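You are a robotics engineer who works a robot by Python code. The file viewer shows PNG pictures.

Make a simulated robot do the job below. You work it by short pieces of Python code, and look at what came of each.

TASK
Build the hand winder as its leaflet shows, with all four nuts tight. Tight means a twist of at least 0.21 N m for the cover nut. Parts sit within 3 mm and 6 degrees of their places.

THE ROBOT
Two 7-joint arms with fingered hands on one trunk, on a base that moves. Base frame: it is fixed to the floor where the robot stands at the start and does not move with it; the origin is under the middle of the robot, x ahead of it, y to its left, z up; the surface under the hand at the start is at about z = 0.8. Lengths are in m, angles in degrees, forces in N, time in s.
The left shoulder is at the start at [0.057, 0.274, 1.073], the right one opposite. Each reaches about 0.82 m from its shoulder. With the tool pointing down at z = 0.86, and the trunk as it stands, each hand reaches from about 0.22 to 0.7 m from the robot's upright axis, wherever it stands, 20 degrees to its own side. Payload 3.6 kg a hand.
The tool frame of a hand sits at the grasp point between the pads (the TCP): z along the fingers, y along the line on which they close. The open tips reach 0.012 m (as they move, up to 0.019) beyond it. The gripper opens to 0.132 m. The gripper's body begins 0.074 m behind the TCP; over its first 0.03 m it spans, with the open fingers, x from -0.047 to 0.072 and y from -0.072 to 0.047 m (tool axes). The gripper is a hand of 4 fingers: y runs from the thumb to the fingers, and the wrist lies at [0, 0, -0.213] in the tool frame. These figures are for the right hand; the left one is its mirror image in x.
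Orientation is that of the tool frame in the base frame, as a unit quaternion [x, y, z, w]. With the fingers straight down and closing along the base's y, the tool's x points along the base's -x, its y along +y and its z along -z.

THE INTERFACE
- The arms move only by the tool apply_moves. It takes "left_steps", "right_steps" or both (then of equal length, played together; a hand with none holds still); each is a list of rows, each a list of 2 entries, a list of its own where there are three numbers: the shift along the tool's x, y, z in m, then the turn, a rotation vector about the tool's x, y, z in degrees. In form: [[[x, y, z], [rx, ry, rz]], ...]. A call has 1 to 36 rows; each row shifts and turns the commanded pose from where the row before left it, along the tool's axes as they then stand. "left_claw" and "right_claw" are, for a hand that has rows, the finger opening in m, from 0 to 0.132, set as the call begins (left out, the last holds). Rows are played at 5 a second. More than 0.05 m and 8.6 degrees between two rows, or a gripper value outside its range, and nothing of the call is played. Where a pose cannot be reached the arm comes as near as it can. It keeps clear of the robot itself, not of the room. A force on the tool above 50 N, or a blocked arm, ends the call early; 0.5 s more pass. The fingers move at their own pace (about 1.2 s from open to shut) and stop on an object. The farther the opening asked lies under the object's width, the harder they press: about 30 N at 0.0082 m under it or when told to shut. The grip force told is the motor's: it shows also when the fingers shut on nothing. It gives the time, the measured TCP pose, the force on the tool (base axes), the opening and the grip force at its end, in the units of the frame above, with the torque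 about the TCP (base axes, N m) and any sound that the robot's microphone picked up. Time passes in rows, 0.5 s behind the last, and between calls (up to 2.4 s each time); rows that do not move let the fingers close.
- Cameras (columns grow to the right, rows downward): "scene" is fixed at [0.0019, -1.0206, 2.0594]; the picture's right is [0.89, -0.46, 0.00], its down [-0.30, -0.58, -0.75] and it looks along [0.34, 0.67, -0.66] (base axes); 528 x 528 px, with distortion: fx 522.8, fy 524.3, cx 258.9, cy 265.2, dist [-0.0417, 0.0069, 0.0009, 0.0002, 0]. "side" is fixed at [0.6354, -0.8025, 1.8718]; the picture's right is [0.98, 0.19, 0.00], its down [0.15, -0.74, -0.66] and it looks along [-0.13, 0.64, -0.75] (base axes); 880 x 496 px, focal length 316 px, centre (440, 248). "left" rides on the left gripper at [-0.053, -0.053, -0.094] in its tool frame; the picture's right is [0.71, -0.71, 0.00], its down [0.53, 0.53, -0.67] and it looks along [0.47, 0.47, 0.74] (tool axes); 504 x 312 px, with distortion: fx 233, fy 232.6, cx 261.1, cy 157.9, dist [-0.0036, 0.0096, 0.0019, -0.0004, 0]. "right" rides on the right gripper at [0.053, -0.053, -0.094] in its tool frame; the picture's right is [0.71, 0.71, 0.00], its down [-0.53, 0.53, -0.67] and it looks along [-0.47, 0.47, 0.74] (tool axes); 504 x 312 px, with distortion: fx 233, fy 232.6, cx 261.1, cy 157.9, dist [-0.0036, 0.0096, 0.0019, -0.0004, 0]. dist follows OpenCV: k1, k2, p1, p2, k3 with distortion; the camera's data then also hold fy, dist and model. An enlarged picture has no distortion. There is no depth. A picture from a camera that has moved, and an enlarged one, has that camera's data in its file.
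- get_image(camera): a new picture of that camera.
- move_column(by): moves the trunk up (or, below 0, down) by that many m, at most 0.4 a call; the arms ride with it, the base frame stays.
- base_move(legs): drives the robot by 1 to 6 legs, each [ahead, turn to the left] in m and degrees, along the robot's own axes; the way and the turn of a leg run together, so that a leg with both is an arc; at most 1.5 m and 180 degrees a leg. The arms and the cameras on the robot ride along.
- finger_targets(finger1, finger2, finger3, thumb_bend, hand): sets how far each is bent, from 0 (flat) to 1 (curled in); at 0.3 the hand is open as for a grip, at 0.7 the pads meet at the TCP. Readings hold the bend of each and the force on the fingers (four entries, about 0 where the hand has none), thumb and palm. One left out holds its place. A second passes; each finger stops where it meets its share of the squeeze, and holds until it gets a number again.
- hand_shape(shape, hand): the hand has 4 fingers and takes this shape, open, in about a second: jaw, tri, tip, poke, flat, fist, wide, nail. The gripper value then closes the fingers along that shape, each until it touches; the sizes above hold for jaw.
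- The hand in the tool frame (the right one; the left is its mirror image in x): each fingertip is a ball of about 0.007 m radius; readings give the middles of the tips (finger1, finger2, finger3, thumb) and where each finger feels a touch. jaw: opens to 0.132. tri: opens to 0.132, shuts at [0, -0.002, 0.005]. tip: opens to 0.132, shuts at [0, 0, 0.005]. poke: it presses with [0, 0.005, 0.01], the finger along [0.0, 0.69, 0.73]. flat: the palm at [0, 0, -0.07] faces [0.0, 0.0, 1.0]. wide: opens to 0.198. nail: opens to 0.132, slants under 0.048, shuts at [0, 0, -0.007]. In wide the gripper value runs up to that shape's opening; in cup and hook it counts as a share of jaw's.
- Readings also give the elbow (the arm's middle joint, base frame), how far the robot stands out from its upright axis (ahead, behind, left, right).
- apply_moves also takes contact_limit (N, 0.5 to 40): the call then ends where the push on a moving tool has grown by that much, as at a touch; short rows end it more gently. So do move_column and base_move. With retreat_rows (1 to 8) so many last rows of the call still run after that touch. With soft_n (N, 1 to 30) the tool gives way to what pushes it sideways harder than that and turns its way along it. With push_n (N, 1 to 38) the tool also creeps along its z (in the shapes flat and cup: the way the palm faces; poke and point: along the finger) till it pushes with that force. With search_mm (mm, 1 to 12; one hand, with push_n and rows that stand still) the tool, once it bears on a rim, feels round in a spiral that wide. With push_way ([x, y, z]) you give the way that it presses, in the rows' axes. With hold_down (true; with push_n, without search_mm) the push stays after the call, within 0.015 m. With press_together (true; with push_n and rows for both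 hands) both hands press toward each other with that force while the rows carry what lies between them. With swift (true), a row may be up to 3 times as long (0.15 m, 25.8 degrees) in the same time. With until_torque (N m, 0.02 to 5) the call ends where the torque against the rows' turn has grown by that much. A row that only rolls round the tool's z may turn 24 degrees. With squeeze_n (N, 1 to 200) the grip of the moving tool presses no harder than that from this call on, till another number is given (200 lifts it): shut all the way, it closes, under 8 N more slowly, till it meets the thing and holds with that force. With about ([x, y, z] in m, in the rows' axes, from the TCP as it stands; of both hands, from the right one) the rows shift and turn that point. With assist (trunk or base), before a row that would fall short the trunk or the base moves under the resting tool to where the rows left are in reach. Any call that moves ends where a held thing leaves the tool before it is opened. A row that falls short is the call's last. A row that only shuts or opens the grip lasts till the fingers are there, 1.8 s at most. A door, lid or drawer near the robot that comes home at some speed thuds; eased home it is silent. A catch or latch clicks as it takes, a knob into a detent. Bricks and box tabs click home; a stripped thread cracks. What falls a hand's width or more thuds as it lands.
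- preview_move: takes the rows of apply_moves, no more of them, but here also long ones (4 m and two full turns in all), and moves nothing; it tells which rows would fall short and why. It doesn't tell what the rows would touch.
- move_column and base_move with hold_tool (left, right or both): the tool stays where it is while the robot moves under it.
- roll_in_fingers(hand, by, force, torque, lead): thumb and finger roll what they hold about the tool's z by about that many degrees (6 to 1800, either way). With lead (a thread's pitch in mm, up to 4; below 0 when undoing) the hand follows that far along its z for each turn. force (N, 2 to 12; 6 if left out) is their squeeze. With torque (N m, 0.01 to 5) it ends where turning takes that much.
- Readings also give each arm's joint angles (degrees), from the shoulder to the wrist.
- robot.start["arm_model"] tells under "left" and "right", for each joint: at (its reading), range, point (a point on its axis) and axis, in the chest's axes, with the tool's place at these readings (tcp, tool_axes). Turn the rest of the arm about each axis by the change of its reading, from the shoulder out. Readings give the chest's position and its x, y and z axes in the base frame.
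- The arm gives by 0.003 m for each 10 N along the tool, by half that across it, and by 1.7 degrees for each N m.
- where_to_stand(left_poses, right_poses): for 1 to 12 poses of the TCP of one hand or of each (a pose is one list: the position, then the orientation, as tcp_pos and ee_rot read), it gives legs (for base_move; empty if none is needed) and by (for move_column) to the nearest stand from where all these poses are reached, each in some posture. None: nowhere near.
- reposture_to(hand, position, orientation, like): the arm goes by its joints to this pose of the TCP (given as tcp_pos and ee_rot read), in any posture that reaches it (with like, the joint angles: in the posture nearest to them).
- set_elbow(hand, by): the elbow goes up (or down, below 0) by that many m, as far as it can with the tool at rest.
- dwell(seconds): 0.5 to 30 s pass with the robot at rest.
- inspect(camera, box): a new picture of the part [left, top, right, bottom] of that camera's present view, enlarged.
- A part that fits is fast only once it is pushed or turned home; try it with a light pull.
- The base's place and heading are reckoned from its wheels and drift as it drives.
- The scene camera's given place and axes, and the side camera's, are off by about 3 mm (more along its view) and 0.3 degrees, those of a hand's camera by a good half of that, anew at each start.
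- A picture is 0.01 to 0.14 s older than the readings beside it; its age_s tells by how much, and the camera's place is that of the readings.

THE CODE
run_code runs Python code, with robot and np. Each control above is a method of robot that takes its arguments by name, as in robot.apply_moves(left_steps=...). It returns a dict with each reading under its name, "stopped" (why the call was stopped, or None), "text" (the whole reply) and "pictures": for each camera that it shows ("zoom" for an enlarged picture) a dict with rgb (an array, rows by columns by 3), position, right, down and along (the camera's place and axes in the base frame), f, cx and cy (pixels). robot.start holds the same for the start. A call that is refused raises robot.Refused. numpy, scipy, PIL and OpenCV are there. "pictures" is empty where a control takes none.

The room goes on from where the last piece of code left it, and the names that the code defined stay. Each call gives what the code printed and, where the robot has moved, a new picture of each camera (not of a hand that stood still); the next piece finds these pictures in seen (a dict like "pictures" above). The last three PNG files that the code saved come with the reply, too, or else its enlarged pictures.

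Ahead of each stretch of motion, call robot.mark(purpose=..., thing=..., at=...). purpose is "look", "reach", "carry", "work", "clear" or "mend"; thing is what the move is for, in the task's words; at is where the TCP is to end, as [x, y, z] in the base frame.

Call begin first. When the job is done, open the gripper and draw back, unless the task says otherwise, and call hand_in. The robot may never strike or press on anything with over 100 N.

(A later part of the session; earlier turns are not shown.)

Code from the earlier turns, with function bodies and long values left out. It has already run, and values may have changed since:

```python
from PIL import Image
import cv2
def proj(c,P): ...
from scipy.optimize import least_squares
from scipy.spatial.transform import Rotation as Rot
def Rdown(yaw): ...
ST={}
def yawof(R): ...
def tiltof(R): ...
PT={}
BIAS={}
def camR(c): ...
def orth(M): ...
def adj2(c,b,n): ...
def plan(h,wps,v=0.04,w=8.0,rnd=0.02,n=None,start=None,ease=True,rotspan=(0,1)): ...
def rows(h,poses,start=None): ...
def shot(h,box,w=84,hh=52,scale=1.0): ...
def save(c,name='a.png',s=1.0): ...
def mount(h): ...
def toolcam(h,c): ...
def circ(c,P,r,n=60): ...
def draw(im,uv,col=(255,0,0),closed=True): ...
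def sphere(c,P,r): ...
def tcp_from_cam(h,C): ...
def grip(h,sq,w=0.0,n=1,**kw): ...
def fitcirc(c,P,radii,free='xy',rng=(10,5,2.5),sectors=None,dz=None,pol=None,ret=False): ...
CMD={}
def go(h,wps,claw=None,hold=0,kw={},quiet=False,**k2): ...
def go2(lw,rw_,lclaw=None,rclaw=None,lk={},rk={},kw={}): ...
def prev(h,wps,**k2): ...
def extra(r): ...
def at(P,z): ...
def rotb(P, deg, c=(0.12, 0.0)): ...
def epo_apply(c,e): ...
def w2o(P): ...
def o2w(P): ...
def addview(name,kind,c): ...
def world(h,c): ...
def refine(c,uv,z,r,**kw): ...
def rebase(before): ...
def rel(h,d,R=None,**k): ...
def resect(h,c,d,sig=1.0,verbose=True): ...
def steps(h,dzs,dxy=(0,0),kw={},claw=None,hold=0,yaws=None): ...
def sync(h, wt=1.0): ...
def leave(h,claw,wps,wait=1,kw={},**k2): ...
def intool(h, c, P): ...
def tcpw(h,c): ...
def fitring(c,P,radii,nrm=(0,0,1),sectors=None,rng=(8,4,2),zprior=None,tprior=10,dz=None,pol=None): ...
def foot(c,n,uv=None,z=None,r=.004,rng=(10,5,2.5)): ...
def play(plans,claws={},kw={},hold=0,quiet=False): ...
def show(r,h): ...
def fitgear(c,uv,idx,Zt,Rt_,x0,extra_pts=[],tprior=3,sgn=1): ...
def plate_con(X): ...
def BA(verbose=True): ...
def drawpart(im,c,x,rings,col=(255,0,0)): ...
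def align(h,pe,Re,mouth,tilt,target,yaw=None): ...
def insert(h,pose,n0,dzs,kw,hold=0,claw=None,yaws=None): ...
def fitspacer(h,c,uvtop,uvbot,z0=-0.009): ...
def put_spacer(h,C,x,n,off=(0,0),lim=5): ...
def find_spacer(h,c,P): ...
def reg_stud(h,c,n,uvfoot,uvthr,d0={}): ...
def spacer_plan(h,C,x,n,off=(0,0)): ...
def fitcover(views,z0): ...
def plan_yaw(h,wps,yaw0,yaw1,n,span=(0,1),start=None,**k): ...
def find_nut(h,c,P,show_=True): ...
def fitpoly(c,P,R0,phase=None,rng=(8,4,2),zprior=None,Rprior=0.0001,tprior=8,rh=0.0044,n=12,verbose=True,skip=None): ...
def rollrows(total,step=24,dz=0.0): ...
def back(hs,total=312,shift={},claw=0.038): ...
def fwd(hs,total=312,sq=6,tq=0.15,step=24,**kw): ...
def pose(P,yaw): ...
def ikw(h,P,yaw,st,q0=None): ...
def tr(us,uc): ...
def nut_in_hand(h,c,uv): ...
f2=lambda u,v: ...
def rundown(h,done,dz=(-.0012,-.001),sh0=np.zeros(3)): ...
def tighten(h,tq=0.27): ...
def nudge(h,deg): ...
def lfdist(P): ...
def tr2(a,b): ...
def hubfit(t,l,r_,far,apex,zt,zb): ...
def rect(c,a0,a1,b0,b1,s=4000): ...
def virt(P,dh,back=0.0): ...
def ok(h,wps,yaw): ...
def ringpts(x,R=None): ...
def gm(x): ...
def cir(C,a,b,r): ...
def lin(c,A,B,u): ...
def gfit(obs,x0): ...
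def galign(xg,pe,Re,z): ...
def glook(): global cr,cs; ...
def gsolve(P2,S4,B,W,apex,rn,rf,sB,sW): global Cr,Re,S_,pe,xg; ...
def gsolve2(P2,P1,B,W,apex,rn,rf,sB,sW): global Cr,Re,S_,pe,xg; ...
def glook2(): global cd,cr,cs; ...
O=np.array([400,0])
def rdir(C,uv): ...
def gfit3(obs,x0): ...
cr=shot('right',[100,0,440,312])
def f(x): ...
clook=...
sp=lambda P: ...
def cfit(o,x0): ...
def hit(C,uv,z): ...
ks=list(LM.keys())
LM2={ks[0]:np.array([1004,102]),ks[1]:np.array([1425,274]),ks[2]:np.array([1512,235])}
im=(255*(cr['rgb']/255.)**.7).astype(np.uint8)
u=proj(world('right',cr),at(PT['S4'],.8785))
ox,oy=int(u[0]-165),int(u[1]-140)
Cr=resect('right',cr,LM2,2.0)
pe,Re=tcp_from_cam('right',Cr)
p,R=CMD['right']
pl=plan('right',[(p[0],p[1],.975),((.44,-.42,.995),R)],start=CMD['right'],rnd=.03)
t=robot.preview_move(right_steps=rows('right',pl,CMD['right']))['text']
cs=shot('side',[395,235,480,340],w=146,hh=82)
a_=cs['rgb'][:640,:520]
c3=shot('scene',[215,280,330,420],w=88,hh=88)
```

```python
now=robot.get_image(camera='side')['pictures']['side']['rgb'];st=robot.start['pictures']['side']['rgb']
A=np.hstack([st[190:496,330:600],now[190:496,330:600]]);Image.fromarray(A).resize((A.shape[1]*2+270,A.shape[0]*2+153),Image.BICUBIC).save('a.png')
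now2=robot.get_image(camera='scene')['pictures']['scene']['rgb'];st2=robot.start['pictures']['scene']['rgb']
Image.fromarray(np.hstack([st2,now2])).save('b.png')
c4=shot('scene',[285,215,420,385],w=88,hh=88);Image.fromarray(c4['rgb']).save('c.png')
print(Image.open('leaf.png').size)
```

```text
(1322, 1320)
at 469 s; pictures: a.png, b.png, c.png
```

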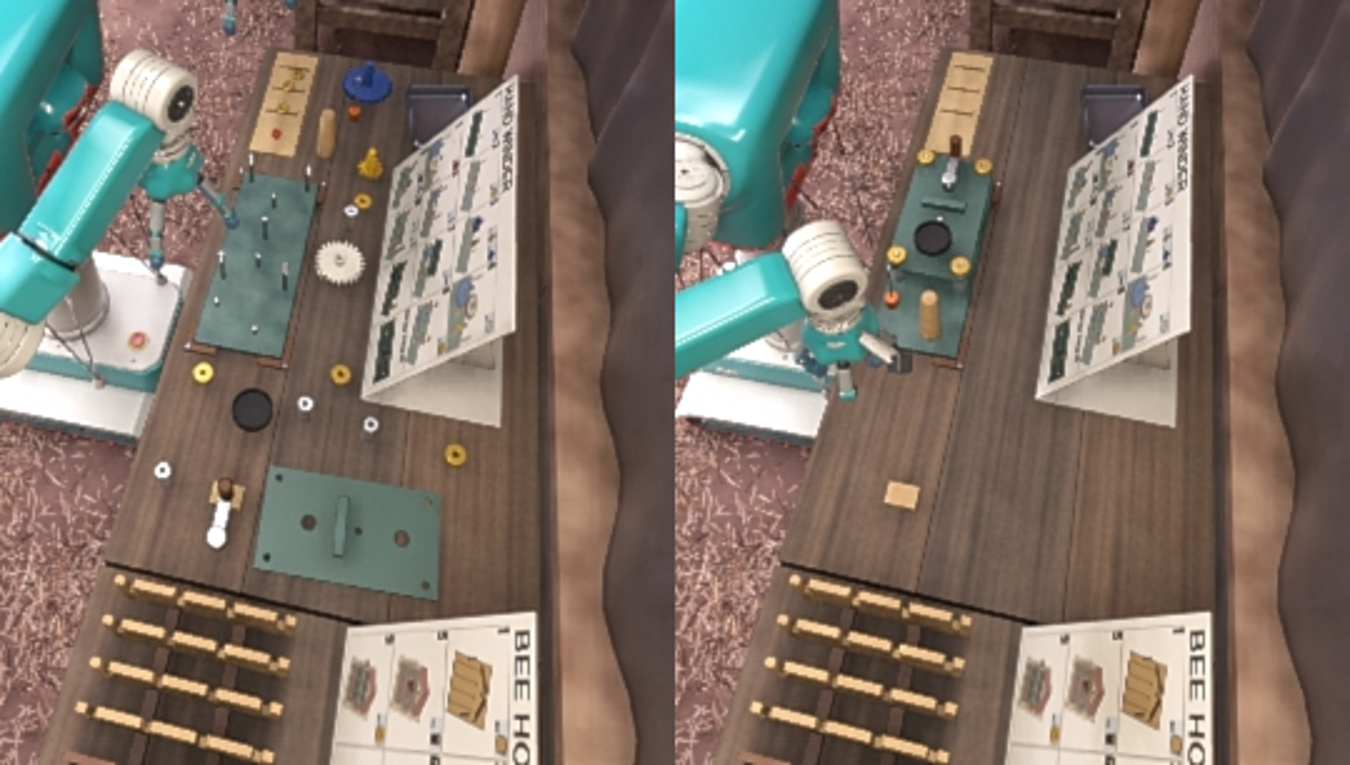

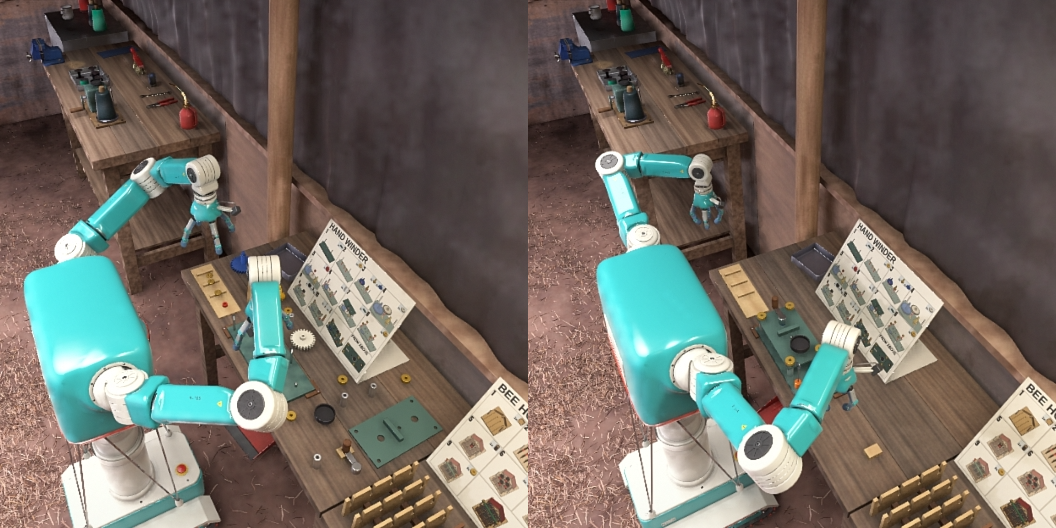

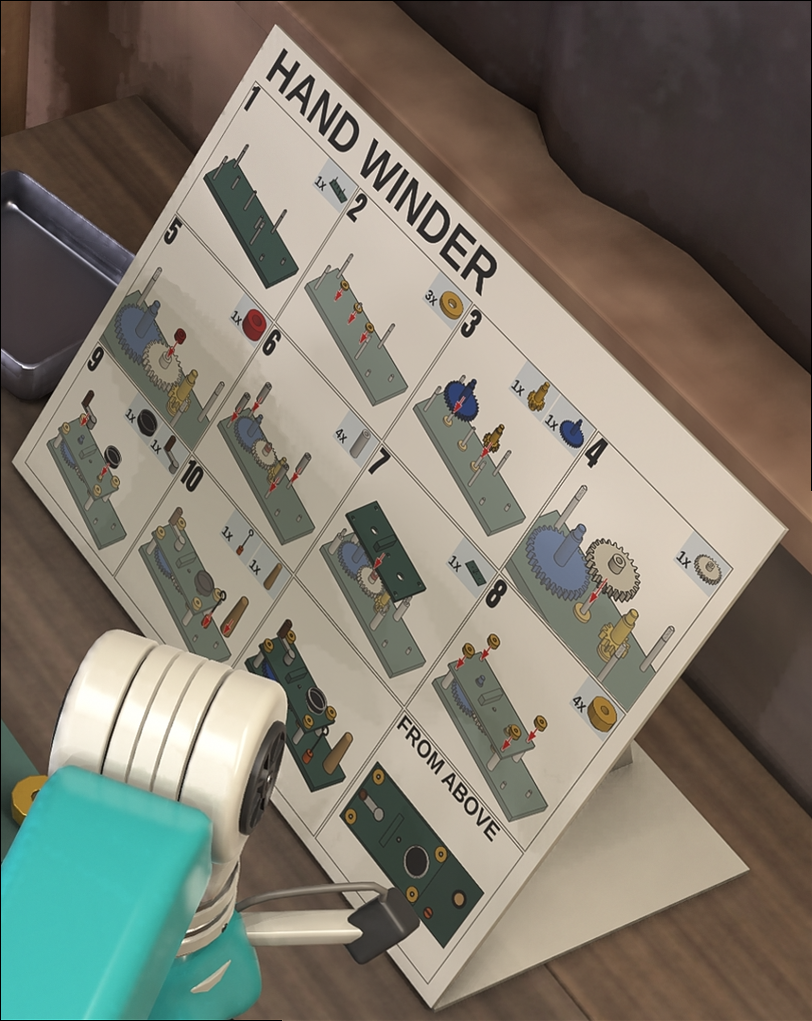

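View /workdir/runs/start0/leaf.png

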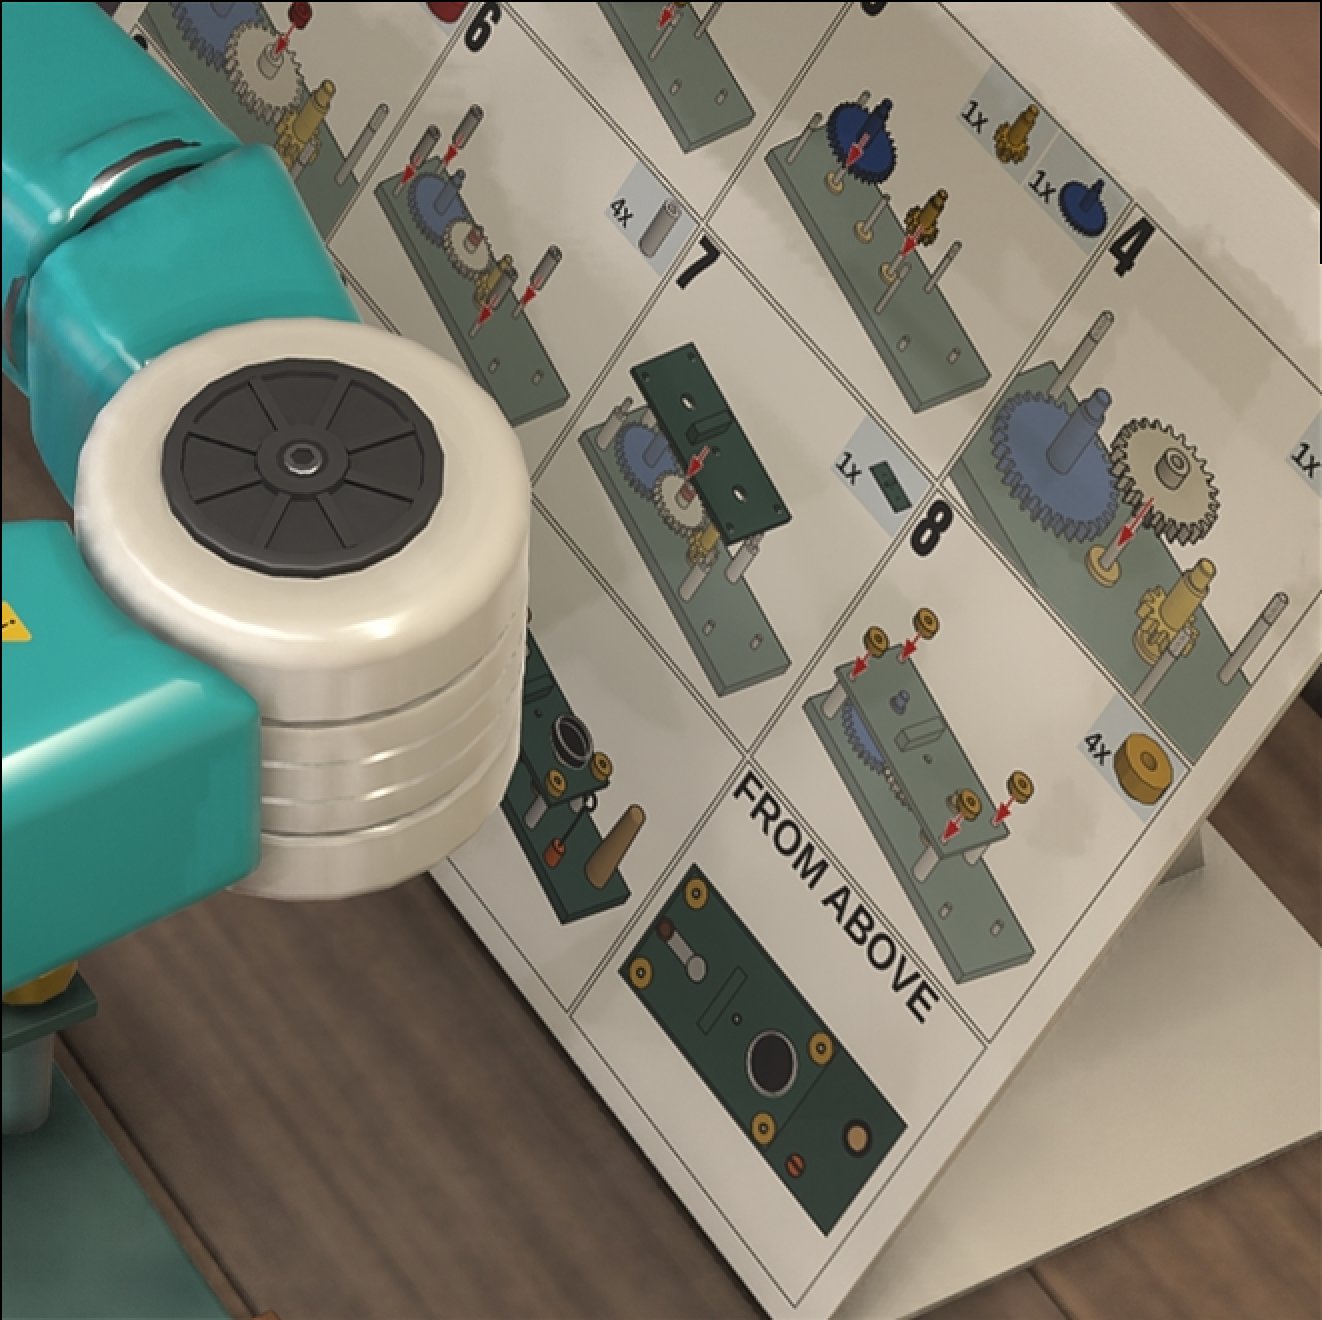

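```python
L=np.array(Image.open('leaf.png').convert('RGB'))
src=np.float32([[694,864],[906,1126],[827,1236],[619,972]]);dst=np.float32([[40,60],[1240,60],[1240,520],[40,520]])
W_=cv2.warpPerspective(L,cv2.getPerspectiveTransform(src,dst),(1280,580),flags=cv2.INTER_CUBIC);Image.fromarray((255*(W_/255.)**.7).astype(np.uint8)).save('a.png')
c5=shot('scene',[255,355,285,395],w=88,hh=88);a_=c5['rgb'][:260,:200];S2_=adj2(c5,BIAS['scene'],np.zeros(6))
big=np.array(Image.fromarray(a_).resize((1000,1300),Image.BICUBIC))
C=at(PT['P1'],.9072);Bc=at(PT['P1'],.8339)
print((proj(S2_,Bc)+.4)*5,(proj(S2_,C)+.4)*5)
for ang in(-100.6,-90.6,-80.6):
    e=np.array([np.cos(np.radians(ang)),np.sin(np.radians(ang)),0]);uv=(proj(S2_,cir(C,e,np.array([0,0,1.]),.009))+.4)*5;print(ang,'width',uv[:,0].max()-uv[:,0].min())
Image.fromarray(big).save('b.png')
```

```text
[451.5869 797.3773] [462.3003 314.6085]
-100.6 width 58.862922937615
-90.6 width 90.53463846868283
-80.6 width 119.46847506979242
at 469 s; pictures: a.png, b.png
```

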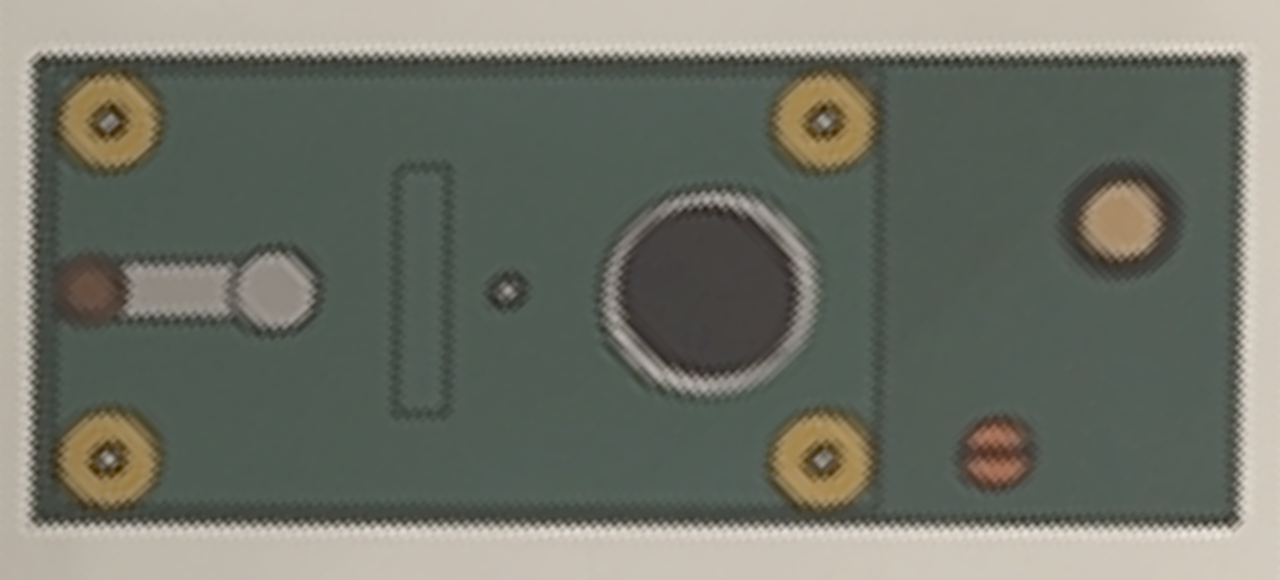

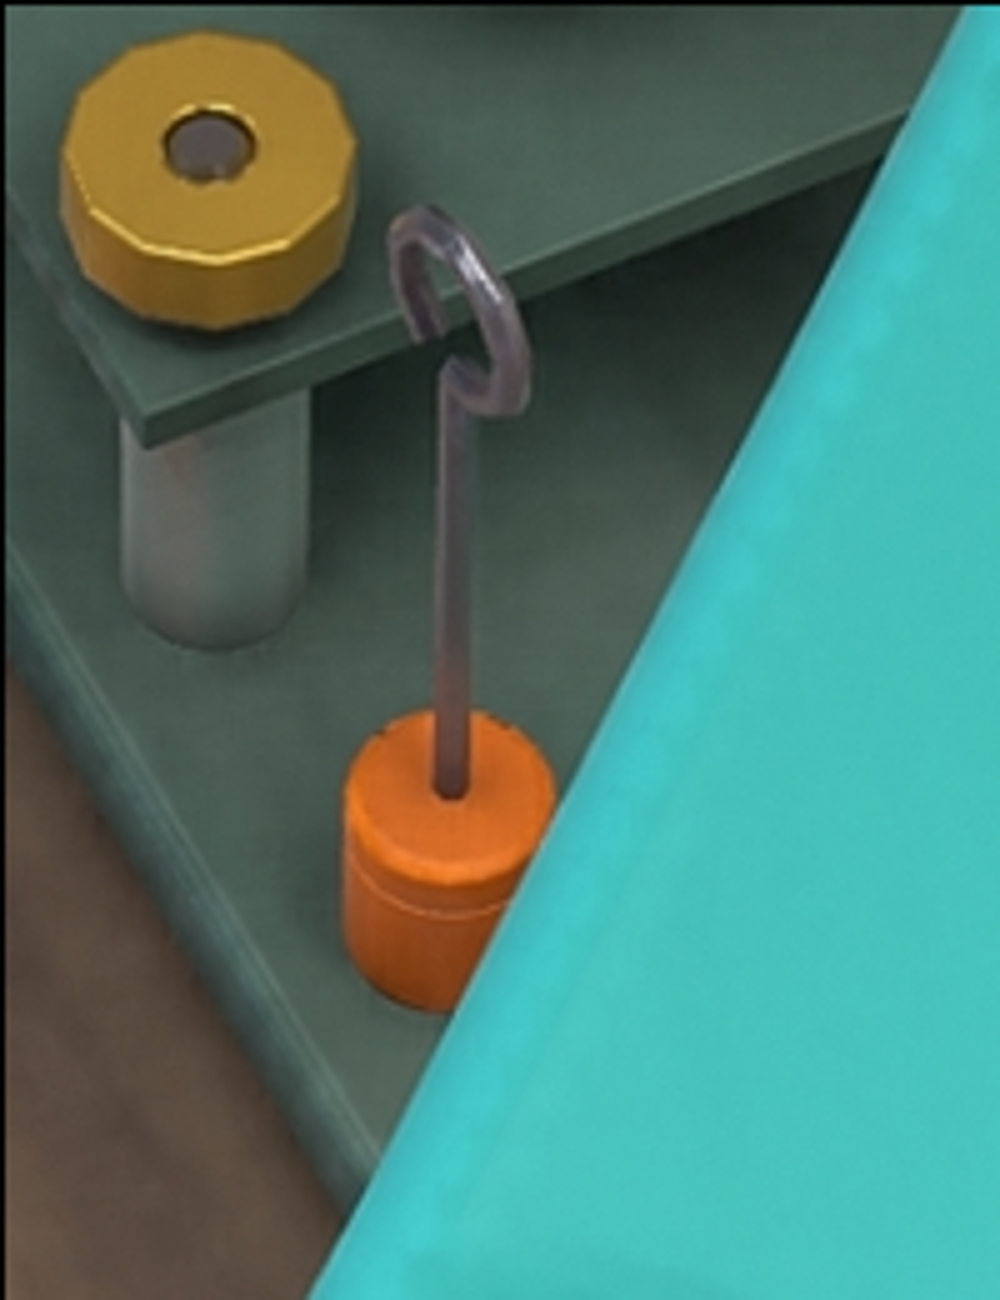

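```python
c6=shot('side',[400,285,430,315],w=146,hh=82);S3_=adj2(c6,BIAS['side'],np.zeros(6))
u=proj(S3_,at(PT['P1'],.88));print(u,c6['rgb'].shape)
x0,y0=int(u[0]-40),int(u[1]-60)
# average several stills to cut the grain
acc=np.mean([shot('side',[400,285,430,315],w=146,hh=82)['rgb'].astype(float) for _ in range(4)],0)
sd=acc[y0:y0+140,x0:x0+80];sd=(255*(sd/255)**.7).astype(np.uint8)
bigS=np.array(Image.fromarray(sd).resize((720,1260),Image.BICUBIC));Image.fromarray(bigS).save('a.png')
spS=lambda P:(proj(S3_,P)-[x0,y0]+.5)*9-.5
print('B',spS(Bc),'C',spS(C))
u=proj(S2_,C);x1,y1=int(u[0]-30),int(u[1]-35)
acc2=np.mean([shot('scene',[255,355,285,395],w=88,hh=88)['rgb'].astype(float) for _ in range(4)],0)
sc=(255*(acc2[y1:y1+80,x1:x1+60]/255)**.7).astype(np.uint8);bigC=np.array(Image.fromarray(sc).resize((840,1120),Image.BICUBIC));Image.fromarray(bigC).save('b.png')
spC=lambda P:(proj(S2_,P)-[x1,y1]+.5)*14-.5
print(spC(C))
```

```text
[ 95.9771 106.0411] (496, 879, 3)
B [411.1097 894.5981] C [349.0653 327.4769]
[427.3408 503.8038]
at 469 s; pictures: a.png, b.png
```

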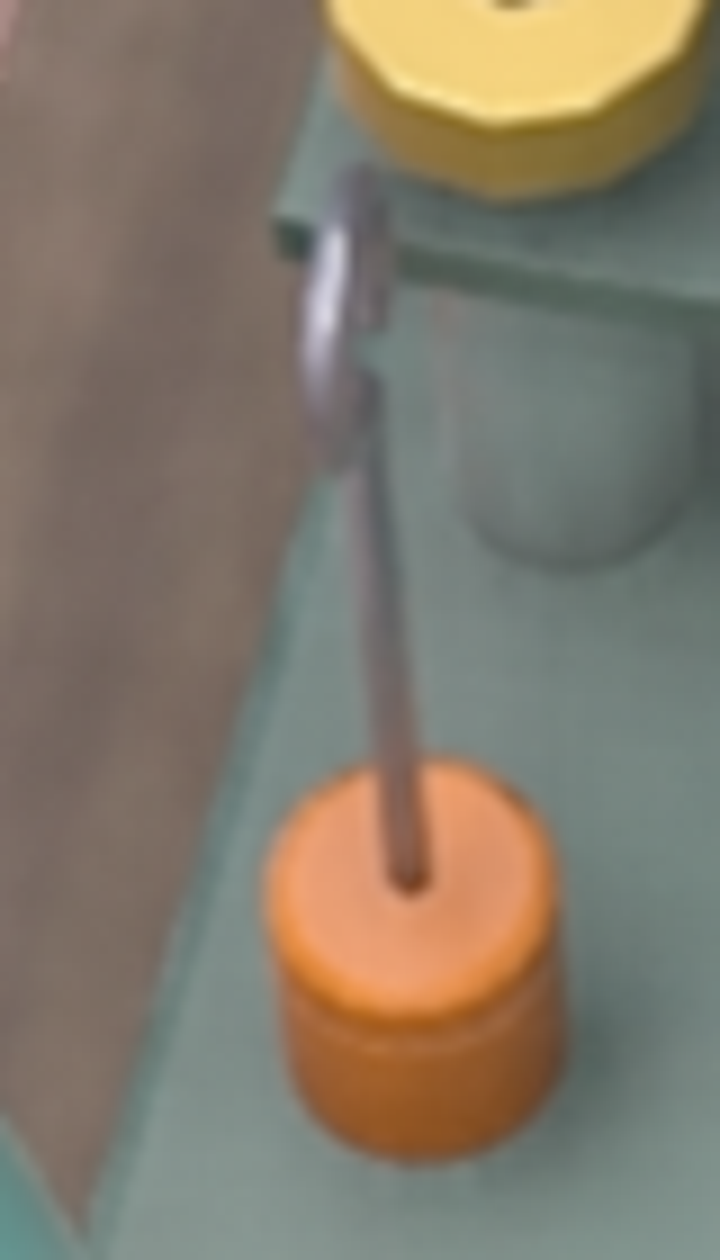

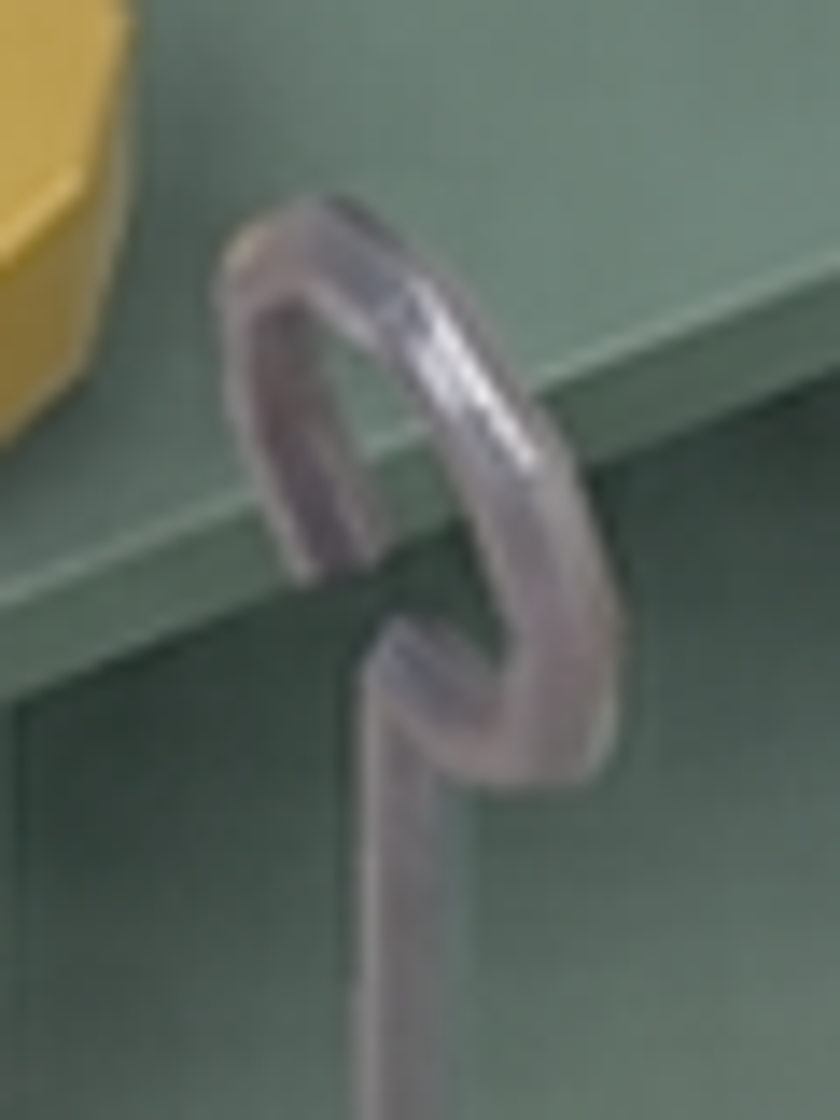

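```python
for ang in np.arange(-96.6,-80,2):
    e=np.array([np.cos(np.radians(ang)),np.sin(np.radians(ang)),0]);P=cir(C,e,np.array([0,0,1.]),.009)
    a=np.ptp(spS(P),axis=0);b=np.ptp(spC(P),axis=0);print(round(ang,1),'side',a.round(0),round(a[0]/a[1],3),'scene',b.round(0),round(b[0]/b[1],3))
print('seen side',45/264,'scene',307/491)
print('plate axis',np.degrees(np.arctan2(*(PT['S3']-PT['S1'])[1::-1])))
```

```text
-96.6 side [ 99. 269.] 0.367 scene [201. 539.] 0.373
-94.6 side [ 90. 271.] 0.332 scene [219. 534.] 0.409
-92.6 side [ 81. 273.] 0.297 scene [236. 530.] 0.446
-90.6 side [ 72. 275.] 0.262 scene [253. 525.] 0.483
-88.6 side [ 63. 276.] 0.228 scene [270. 519.] 0.521
-86.6 side [ 54. 277.] 0.194 scene [287. 513.] 0.559
-84.6 side [ 45. 278.] 0.161 scene [303. 508.] 0.597
-82.6 side [ 36. 279.] 0.129 scene [319. 501.] 0.636
-80.6 side [ 28. 279.] 0.1 scene [335. 495.] 0.676
seen side 0.17045454545454544 scene 0.6252545824847251
plate axis -90.59530790876047
at 469 s; pictures: none, as the robot has not moved
```

```python
ch=shot('right',[100,0,440,200]);Cw=world('right',ch);p_now,R_now=tcp_from_cam('right',Cw)
s=least_squares(lambda x:np.r_[yawof(Rot.from_rotvec(x)*Rdown(93))-92.774,tiltof(Rot.from_rotvec(x)*Rdown(93))-np.array([-8.608,-.101])],[0,.1,0]);R_old=Rot.from_rotvec(s.x)*Rdown(93);p_old=np.array([0.4383,-0.2339,0.9063])
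dR=R_old*R_now.inv();Ch=dict(Cw);Ch['position']=p_old+dR.apply(Cw['position']-p_now)
for k_ in('right','down','along'): Ch[k_]=dR.apply(Cw[k_])
print('check B',proj(Ch,Bc)-O)
HV=np.array([(577,812),(647,800),(667,848),(650,911),(598,966),(551,981),(524,948),(526,903),(549,848)],float)
SV=np.array([(410,680),(545,742),(565,640),(520,470),(410,305),(315,245),(265,290),(282,420),(340,565)],float)
def ring(R,D,ang,zc):
    e=np.array([np.cos(np.radians(ang)),np.sin(np.radians(ang)),0]);ph=np.radians(D)*np.arange(9)
    return at(PT['P1'],zc)+R*(np.outer(np.sin(ph),e)-np.outer(np.cos(ph),[0,0,1]))
def f(x,wh=1,wc=1,ws=1):
    P=ring(x[0],x[1],x[2],.9072)
    a=(proj(Ch,P)-O+x[3:5]-HV)/4*wh;b=(spC(P)+x[5:7]-SV)/12*wc;c=(np.ptp(spS(P),axis=0)-[45,264])/4*ws
    return np.r_[a.ravel(),b.ravel(),c,x[3:7]*1e-3]
for w in[(1,1,1),(1,0,0),(0,1,0),(.0,.3,1)]:
    s=least_squares(f,[.009,40,-88,0,0,0,0],x_scale=[1e-4,1,1,1,1,1,1],args=w);print(w,s.x.round(4),'rms',np.sqrt(np.mean(s.fun**2)).round(2))
    if w==(1,1,1): xr=s.x;print(s.fun.round(1))
for ang in(-92.6,-90.6,-88.6,-86.6,-84.6):
    P=ring(xr[0],xr[1],ang,.9072);print(ang,np.ptp(spS(P),axis=0).round(0),np.ptp(spC(P),axis=0).round(0))
```

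```text
check B [520.1107 456.0916]
(1, 1, 1) [  0.0088  43.5856 -85.6539  -4.8283   5.2303 -20.3426 -32.0908] rms 2.02
[-0.2  3.3 -4.8  1.  -1.5 -3.8  1.  -2.6  2.5  0.2  0.5  2.2 -0.8  3.2 -0.1 -0.9  3.5 -2.6 -0.6 -3.4 -3.4 -1.7 -1.1  2.2 -0.   2.7  1.3  1.4  0.5 -1.7 -0.
 -2.2  0.4 -0.3  2.9  2.9  0.2 -1.  -0.   0.  -0.  -0. ]
(1, 0, 0) [  0.0085  43.2819 -92.6966  -4.6669   4.4364   0.       0.    ] rms 1.38
(0, 1, 0) [  0.0088  43.3014 -80.53    -0.       0.     -20.0813 -30.8538] rms 1.14
(0.0, 0.3, 1) [  0.009   43.4503 -84.9349  -0.       0.     -20.2436 -31.7187] rms 0.38
-92.6 [ 76. 257.] [230. 514.]
-90.6 [ 67. 258.] [247. 510.]
-88.6 [ 58. 259.] [263. 505.]
-86.6 [ 50. 260.] [280. 500.]
-84.6 [ 42. 260.] [295. 495.]
at 469 s; pictures: 2762_zoom.png, 2763_zoom.png, 2764_zoom.png
```

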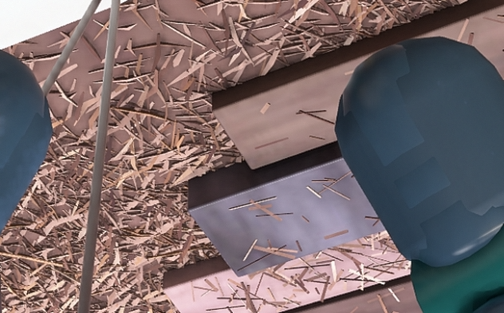

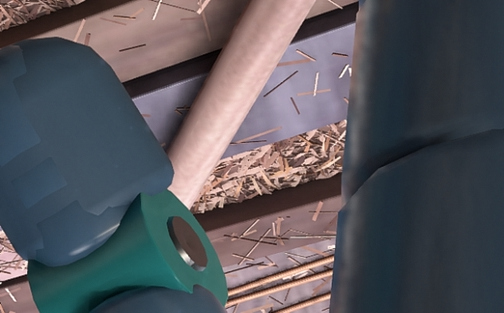

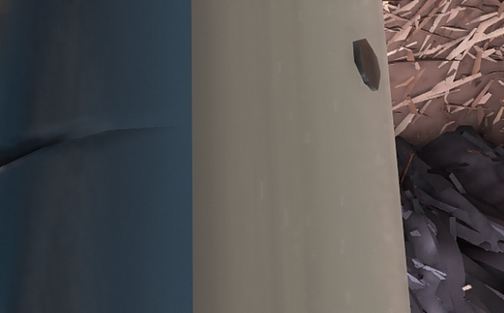

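```python
oh=np.array([519,455])-(proj(Ch,Bc)-O)
def g(x):
    P=x[:27].reshape(9,3)
    return np.r_[((proj(Ch,P)-O+oh-HV)/4).ravel(),((spC(P)+x[27:29]-SV)/12).ravel(),(P[0,:2]-PT['P1'][:2])/.0003]
s=least_squares(g,np.r_[ring(.009,43,-88,.9072).ravel(),0,0],x_scale=[1e-3]*27+[1,1]);P=s.x[:27].reshape(9,3)
print(((P-at(PT['P1'],.9072))*1e3).round(1),s.x[27:],np.abs(s.fun).max());print('side extents',np.ptp(spS(P),axis=0))
def ring2(x):
    R,D,ang,zc,pitch,ph0=x[:6]
    e=np.array([np.cos(np.radians(ang)),np.sin(np.radians(ang)),0]);g_=np.array([-e[1],e[0],0]);ph=np.radians(ph0+D*np.arange(9))
    return at(PT['P1'],zc)+R*(np.outer(np.sin(ph),e)-np.outer(np.cos(ph),[0,0,1]))+np.outer(np.arange(9)/8*pitch,g_)
def f2(x):
    P=ring2(x)
    return np.r_[((proj(Ch,P)-O+x[6:8]-HV)/4).ravel(),((spC(P)+x[8:10]-SV)/12).ravel(),(np.ptp(spS(P),axis=0)-[45,264])/4,(x[6:8]-oh)/3]
s=least_squares(f2,[.009,40,-88,.9072,0,0,0,0,0,0],x_scale=[1e-4,1,1,1e-4,1e-4,1,1,1,1,1]);print(s.x.round(4),'rms',np.sqrt(np.mean(s.fun**2)).round(2));print(s.fun.round(1))
```

```text
[[-0.   0.  -9.9]
 [ 0.7 -7.7 -4.6]
 [ 0.8 -8.7  2. ]
 [ 0.7 -5.8  7.2]
 [ 0.1  0.7  8.6]
 [-0.6  6.1  6.2]
 [-0.8  8.9  0.5]
 [-0.8  7.8 -4.6]
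 [-0.4  4.2 -8.6]] [-12.4502 -13.388 ] 0.4478749379423495
side extents [ 44.5973 270.2318]
[  0.0087  40.9417 -85.1387   0.9074   0.      14.6131  -5.4164  -0.42   -22.1857 -19.0557] rms 1.3
[ 4.  -0.5 -2.1  0.9 -1.4 -1.7 -0.7 -0.8  1.   0.1  0.2  1.  -0.5  2.5 -0.4 -0.3  1.7 -1.4  2.3  0.6 -1.8 -1.4 -1.2  0.3 -1.1  0.9  0.3  1.1  0.1 -0.8 -0.1
 -1.4 -0.1 -0.8  1.5  1.4  0.  -0.4 -1.4  0.2]
at 469 s; pictures: none, as the robot has not moved
```

```python
g0=robot.get_image(camera='right')['pictures']['right'];print(proj(g0,C),proj(g0,Bc))
u=proj(g0,C);c7=shot('right',[max(0,int(u[0]-50)),int(u[1]-45),int(u[0]+50),int(u[1]+35)]);print(proj(world('right',c7),C),c7['rgb'].shape)
Image.fromarray((255*(c7['rgb']/255.)**.7).astype(np.uint8)).resize((c7['rgb'].shape[1]*2,c7['rgb'].shape[0]*2),Image.BICUBIC).save('a.png')
```

```text
[ 99.6222 151.5424] [130.0541 113.9482]
[293.3405 273.8009] (481, 599, 3)
at 469 s; pictures: a.png
```

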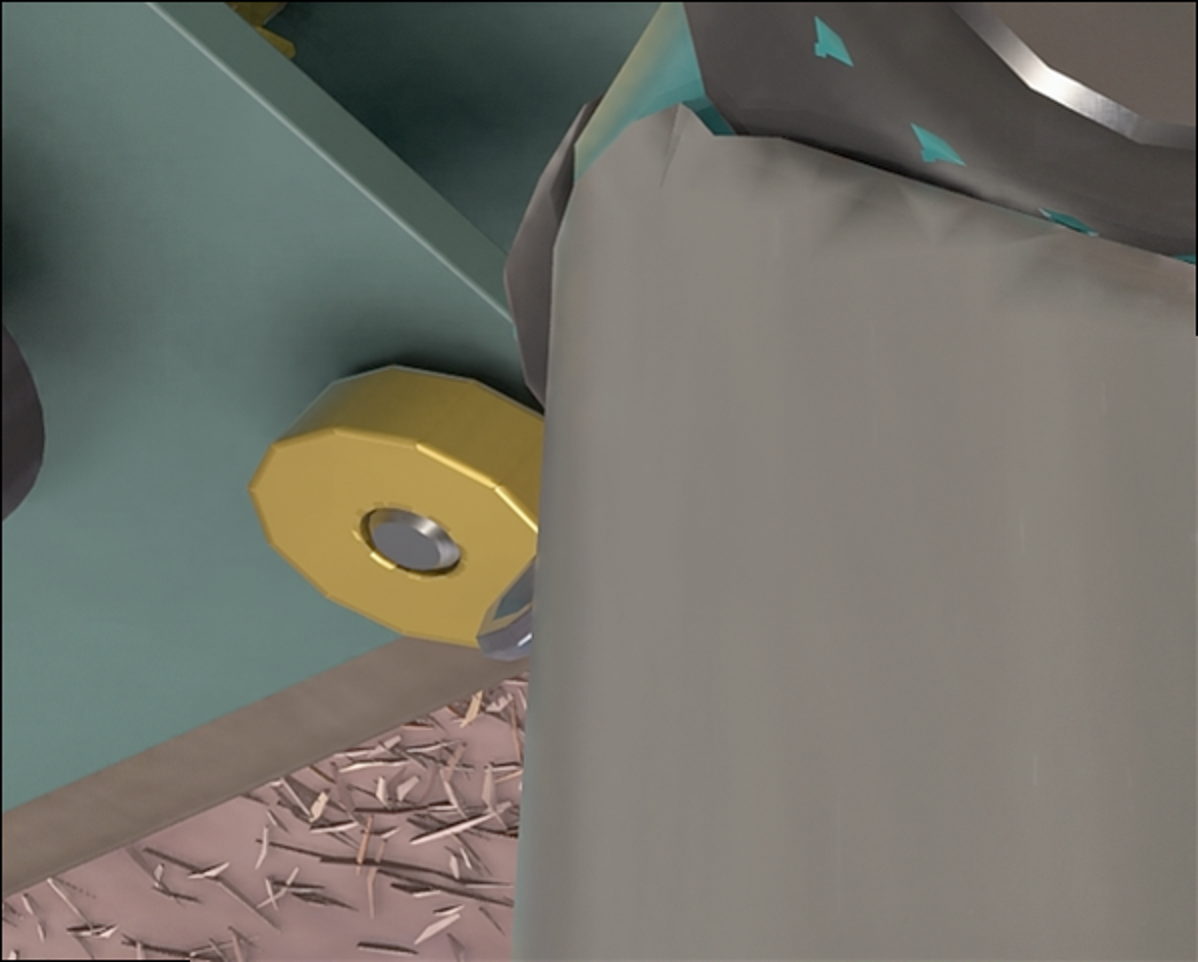

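```python
from scipy.ndimage import gaussian_filter
Pm=(P-at(PT['P1'],.9072)) if P.shape==(9,3) else None
Pm=np.array([[0,0,-9.9],[.7,-7.7,-4.6],[.8,-8.7,2],[.7,-5.8,7.2],[.1,.7,8.6],[-.6,6.1,6.2],[-.8,8.9,.5],[-.8,7.8,-4.6],[-.4,4.2,-8.6]])*1e-3
sY=-Pm[:,1]/np.cos(np.radians(5));sZ=Pm[:,2]
def rend(cam,off,shape,ang,rw,sig,sc_=1.0):
    e=np.array([np.cos(np.radians(ang)),np.sin(np.radians(ang)),0])
    V=np.vstack([Bc,C+np.outer(sY*sc_,e)+np.outer(sZ*sc_,[0,0,1])]);uv=proj(cam,V)-off
    rp=rw*cam['f']/((C-cam['position'])@cam['along'])
    Y,X=np.mgrid[:shape[0],:shape[1]];Q=np.stack([X,Y],-1).astype(float);d=np.full(shape,1e9)
    for i,(a,b) in enumerate(zip(uv[:-1],uv[1:])):
        t=((Q-a)@(b-a))/((b-a)@(b-a));tc=np.clip(t,0,1);dd=np.linalg.norm(Q-a-tc[...,None]*(b-a),axis=-1)
        if i==len(uv)-2: dd=np.where(t>1,np.maximum(dd,rp+(t-1)*np.linalg.norm(b-a)-.4*rp),dd)
        d=np.minimum(d,dd)
    return gaussian_filter(np.clip(rp-d+.5,0,1),sig)
def chrom(a):
    a=gaussian_filter(a,(.5,.5,0));return (a[...,2]-a[...,1])/(a.sum(-1)/3+10)
for nm,cam,A,(xa,ya,w_,h_) in [('scene',S2_,acc2,(x1,y1,60,80)),('side',S3_,acc,(x0+18,y0+8,45,70))]:
    a=A[ya:ya+h_,xa:xa+w_];I=chrom(a) if nm=='side' else ((a[...,0]+a[...,2])/2-a[...,1])/(a.sum(-1)/3+10)
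    def f(x):
        m=rend(cam,np.array([xa,ya])+x[:2],I.shape,x[2],x[3],abs(x[4])+.3);Am=np.c_[m.ravel(),np.ones(m.size)]
        co=np.linalg.lstsq(Am,I.ravel(),rcond=None)[0];return (Am@co-I.ravel())*10
    s=least_squares(f,[.8,1.,-86,.0016,.5],x_scale=[1,1,1,1e-4,1],diff_step=[1e-2,1e-2,1e-3,1e-2,1e-2]);print(nm,s.x.round(4),np.sqrt(np.mean(s.fun**2)).round(3))
    m=rend(cam,np.array([xa,ya])+s.x[:2],I.shape,s.x[2],s.x[3],abs(s.x[4])+.3)
    v=np.hstack([np.clip((I-I.min())/np.ptp(I),0,1),m]);Image.fromarray((v*255).astype(np.uint8)).resize((v.shape[1]*8,v.shape[0]*8),Image.BICUBIC).save(nm+'_m.png')
```

```text
scene [  0.9636   1.2275 -84.3818   0.0017   0.8063] 0.182
side [ -0.0637   1.2047 -52.6176   0.0049  18.2002] 0.941
at 469 s; pictures: scene_m.png, side_m.png
```

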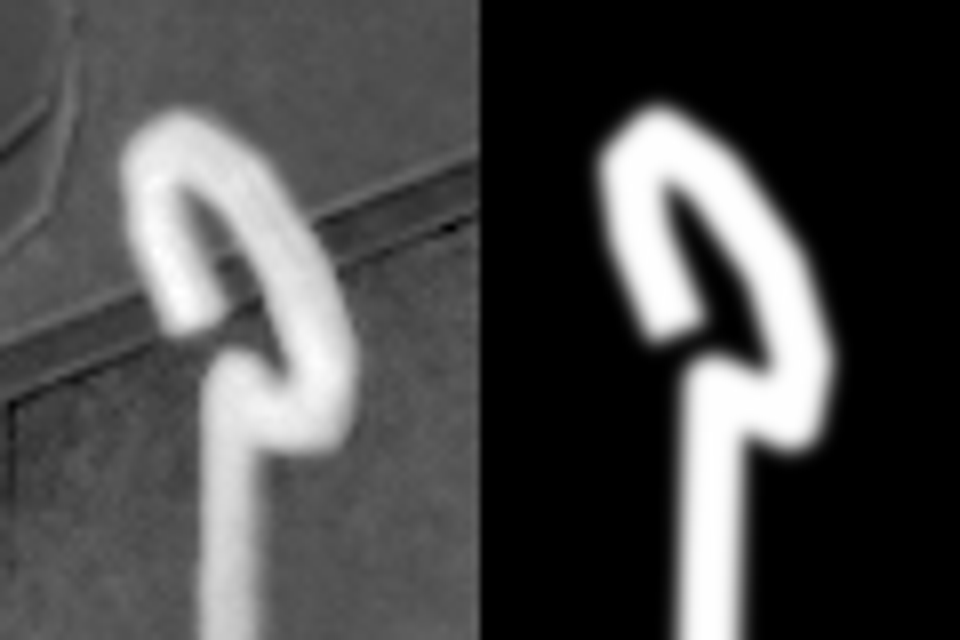

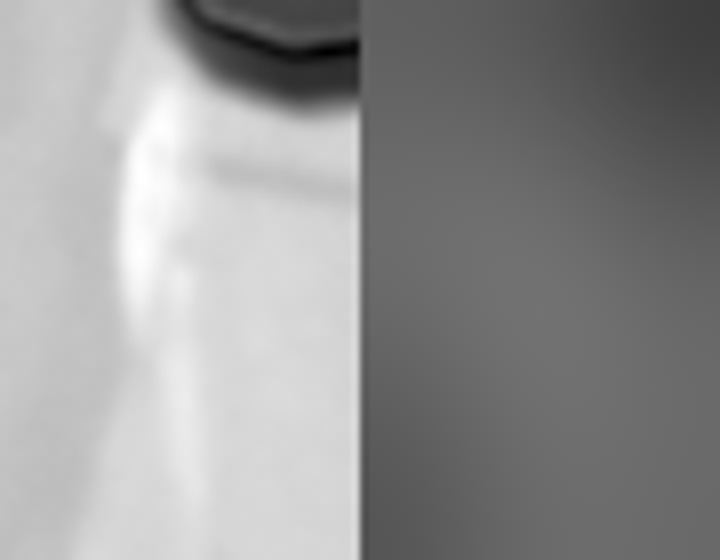

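```python
pl=plan('right',[(.4361,-.2363,.965),((.4361,-.2363,.9135),Rdown(50.3))],start=CMD['right'],rnd=.03,rotspan=(0,.8))
t=robot.preview_move(right_steps=rows('right',pl,CMD['right'])+[[[0,0,0],[0,0,7]]])['text'];print(len(pl),t.split('\n')[0])
if t.startswith('every'):
    robot.mark(purpose='mend',thing='wire guide',at=[0.4351,-0.2349,0.912])
    r=play({'right':pl},{'right':0.04},{})
    glook2()
    cr=shot('right',[180,0,340,200]);Image.fromarray((255*(cr['rgb']/255.)**.7).astype(np.uint8)).save('a.png')
```

```text
12 every row is in reach
right t 471.4  p [ 0.4345 -0.2361  0.9126] yaw 50.1 tilt [ 0.41 -0.06] F [0.1, 0.3, -0.4] M [0.01, -0.02, 0.01] w 0.0404 gf 0.1
   tips [[26.1, 0.4, 5.5], [-0.3, 25.8, 5.0], [-25.9, 0.6, 5.2], [-0.5, -26.8, 4.0]] ff [0.1, 0.0, 0.0, 0.0, 0.0, 0.0] q [87.4, 76.3, -65.4, 139.7, -76.0, 87.6, 123.8]
   meas-cmd mm [-1.6  0.2 -0.9]
at 471 s; pictures: scene, right, side, side.png, a.png
```

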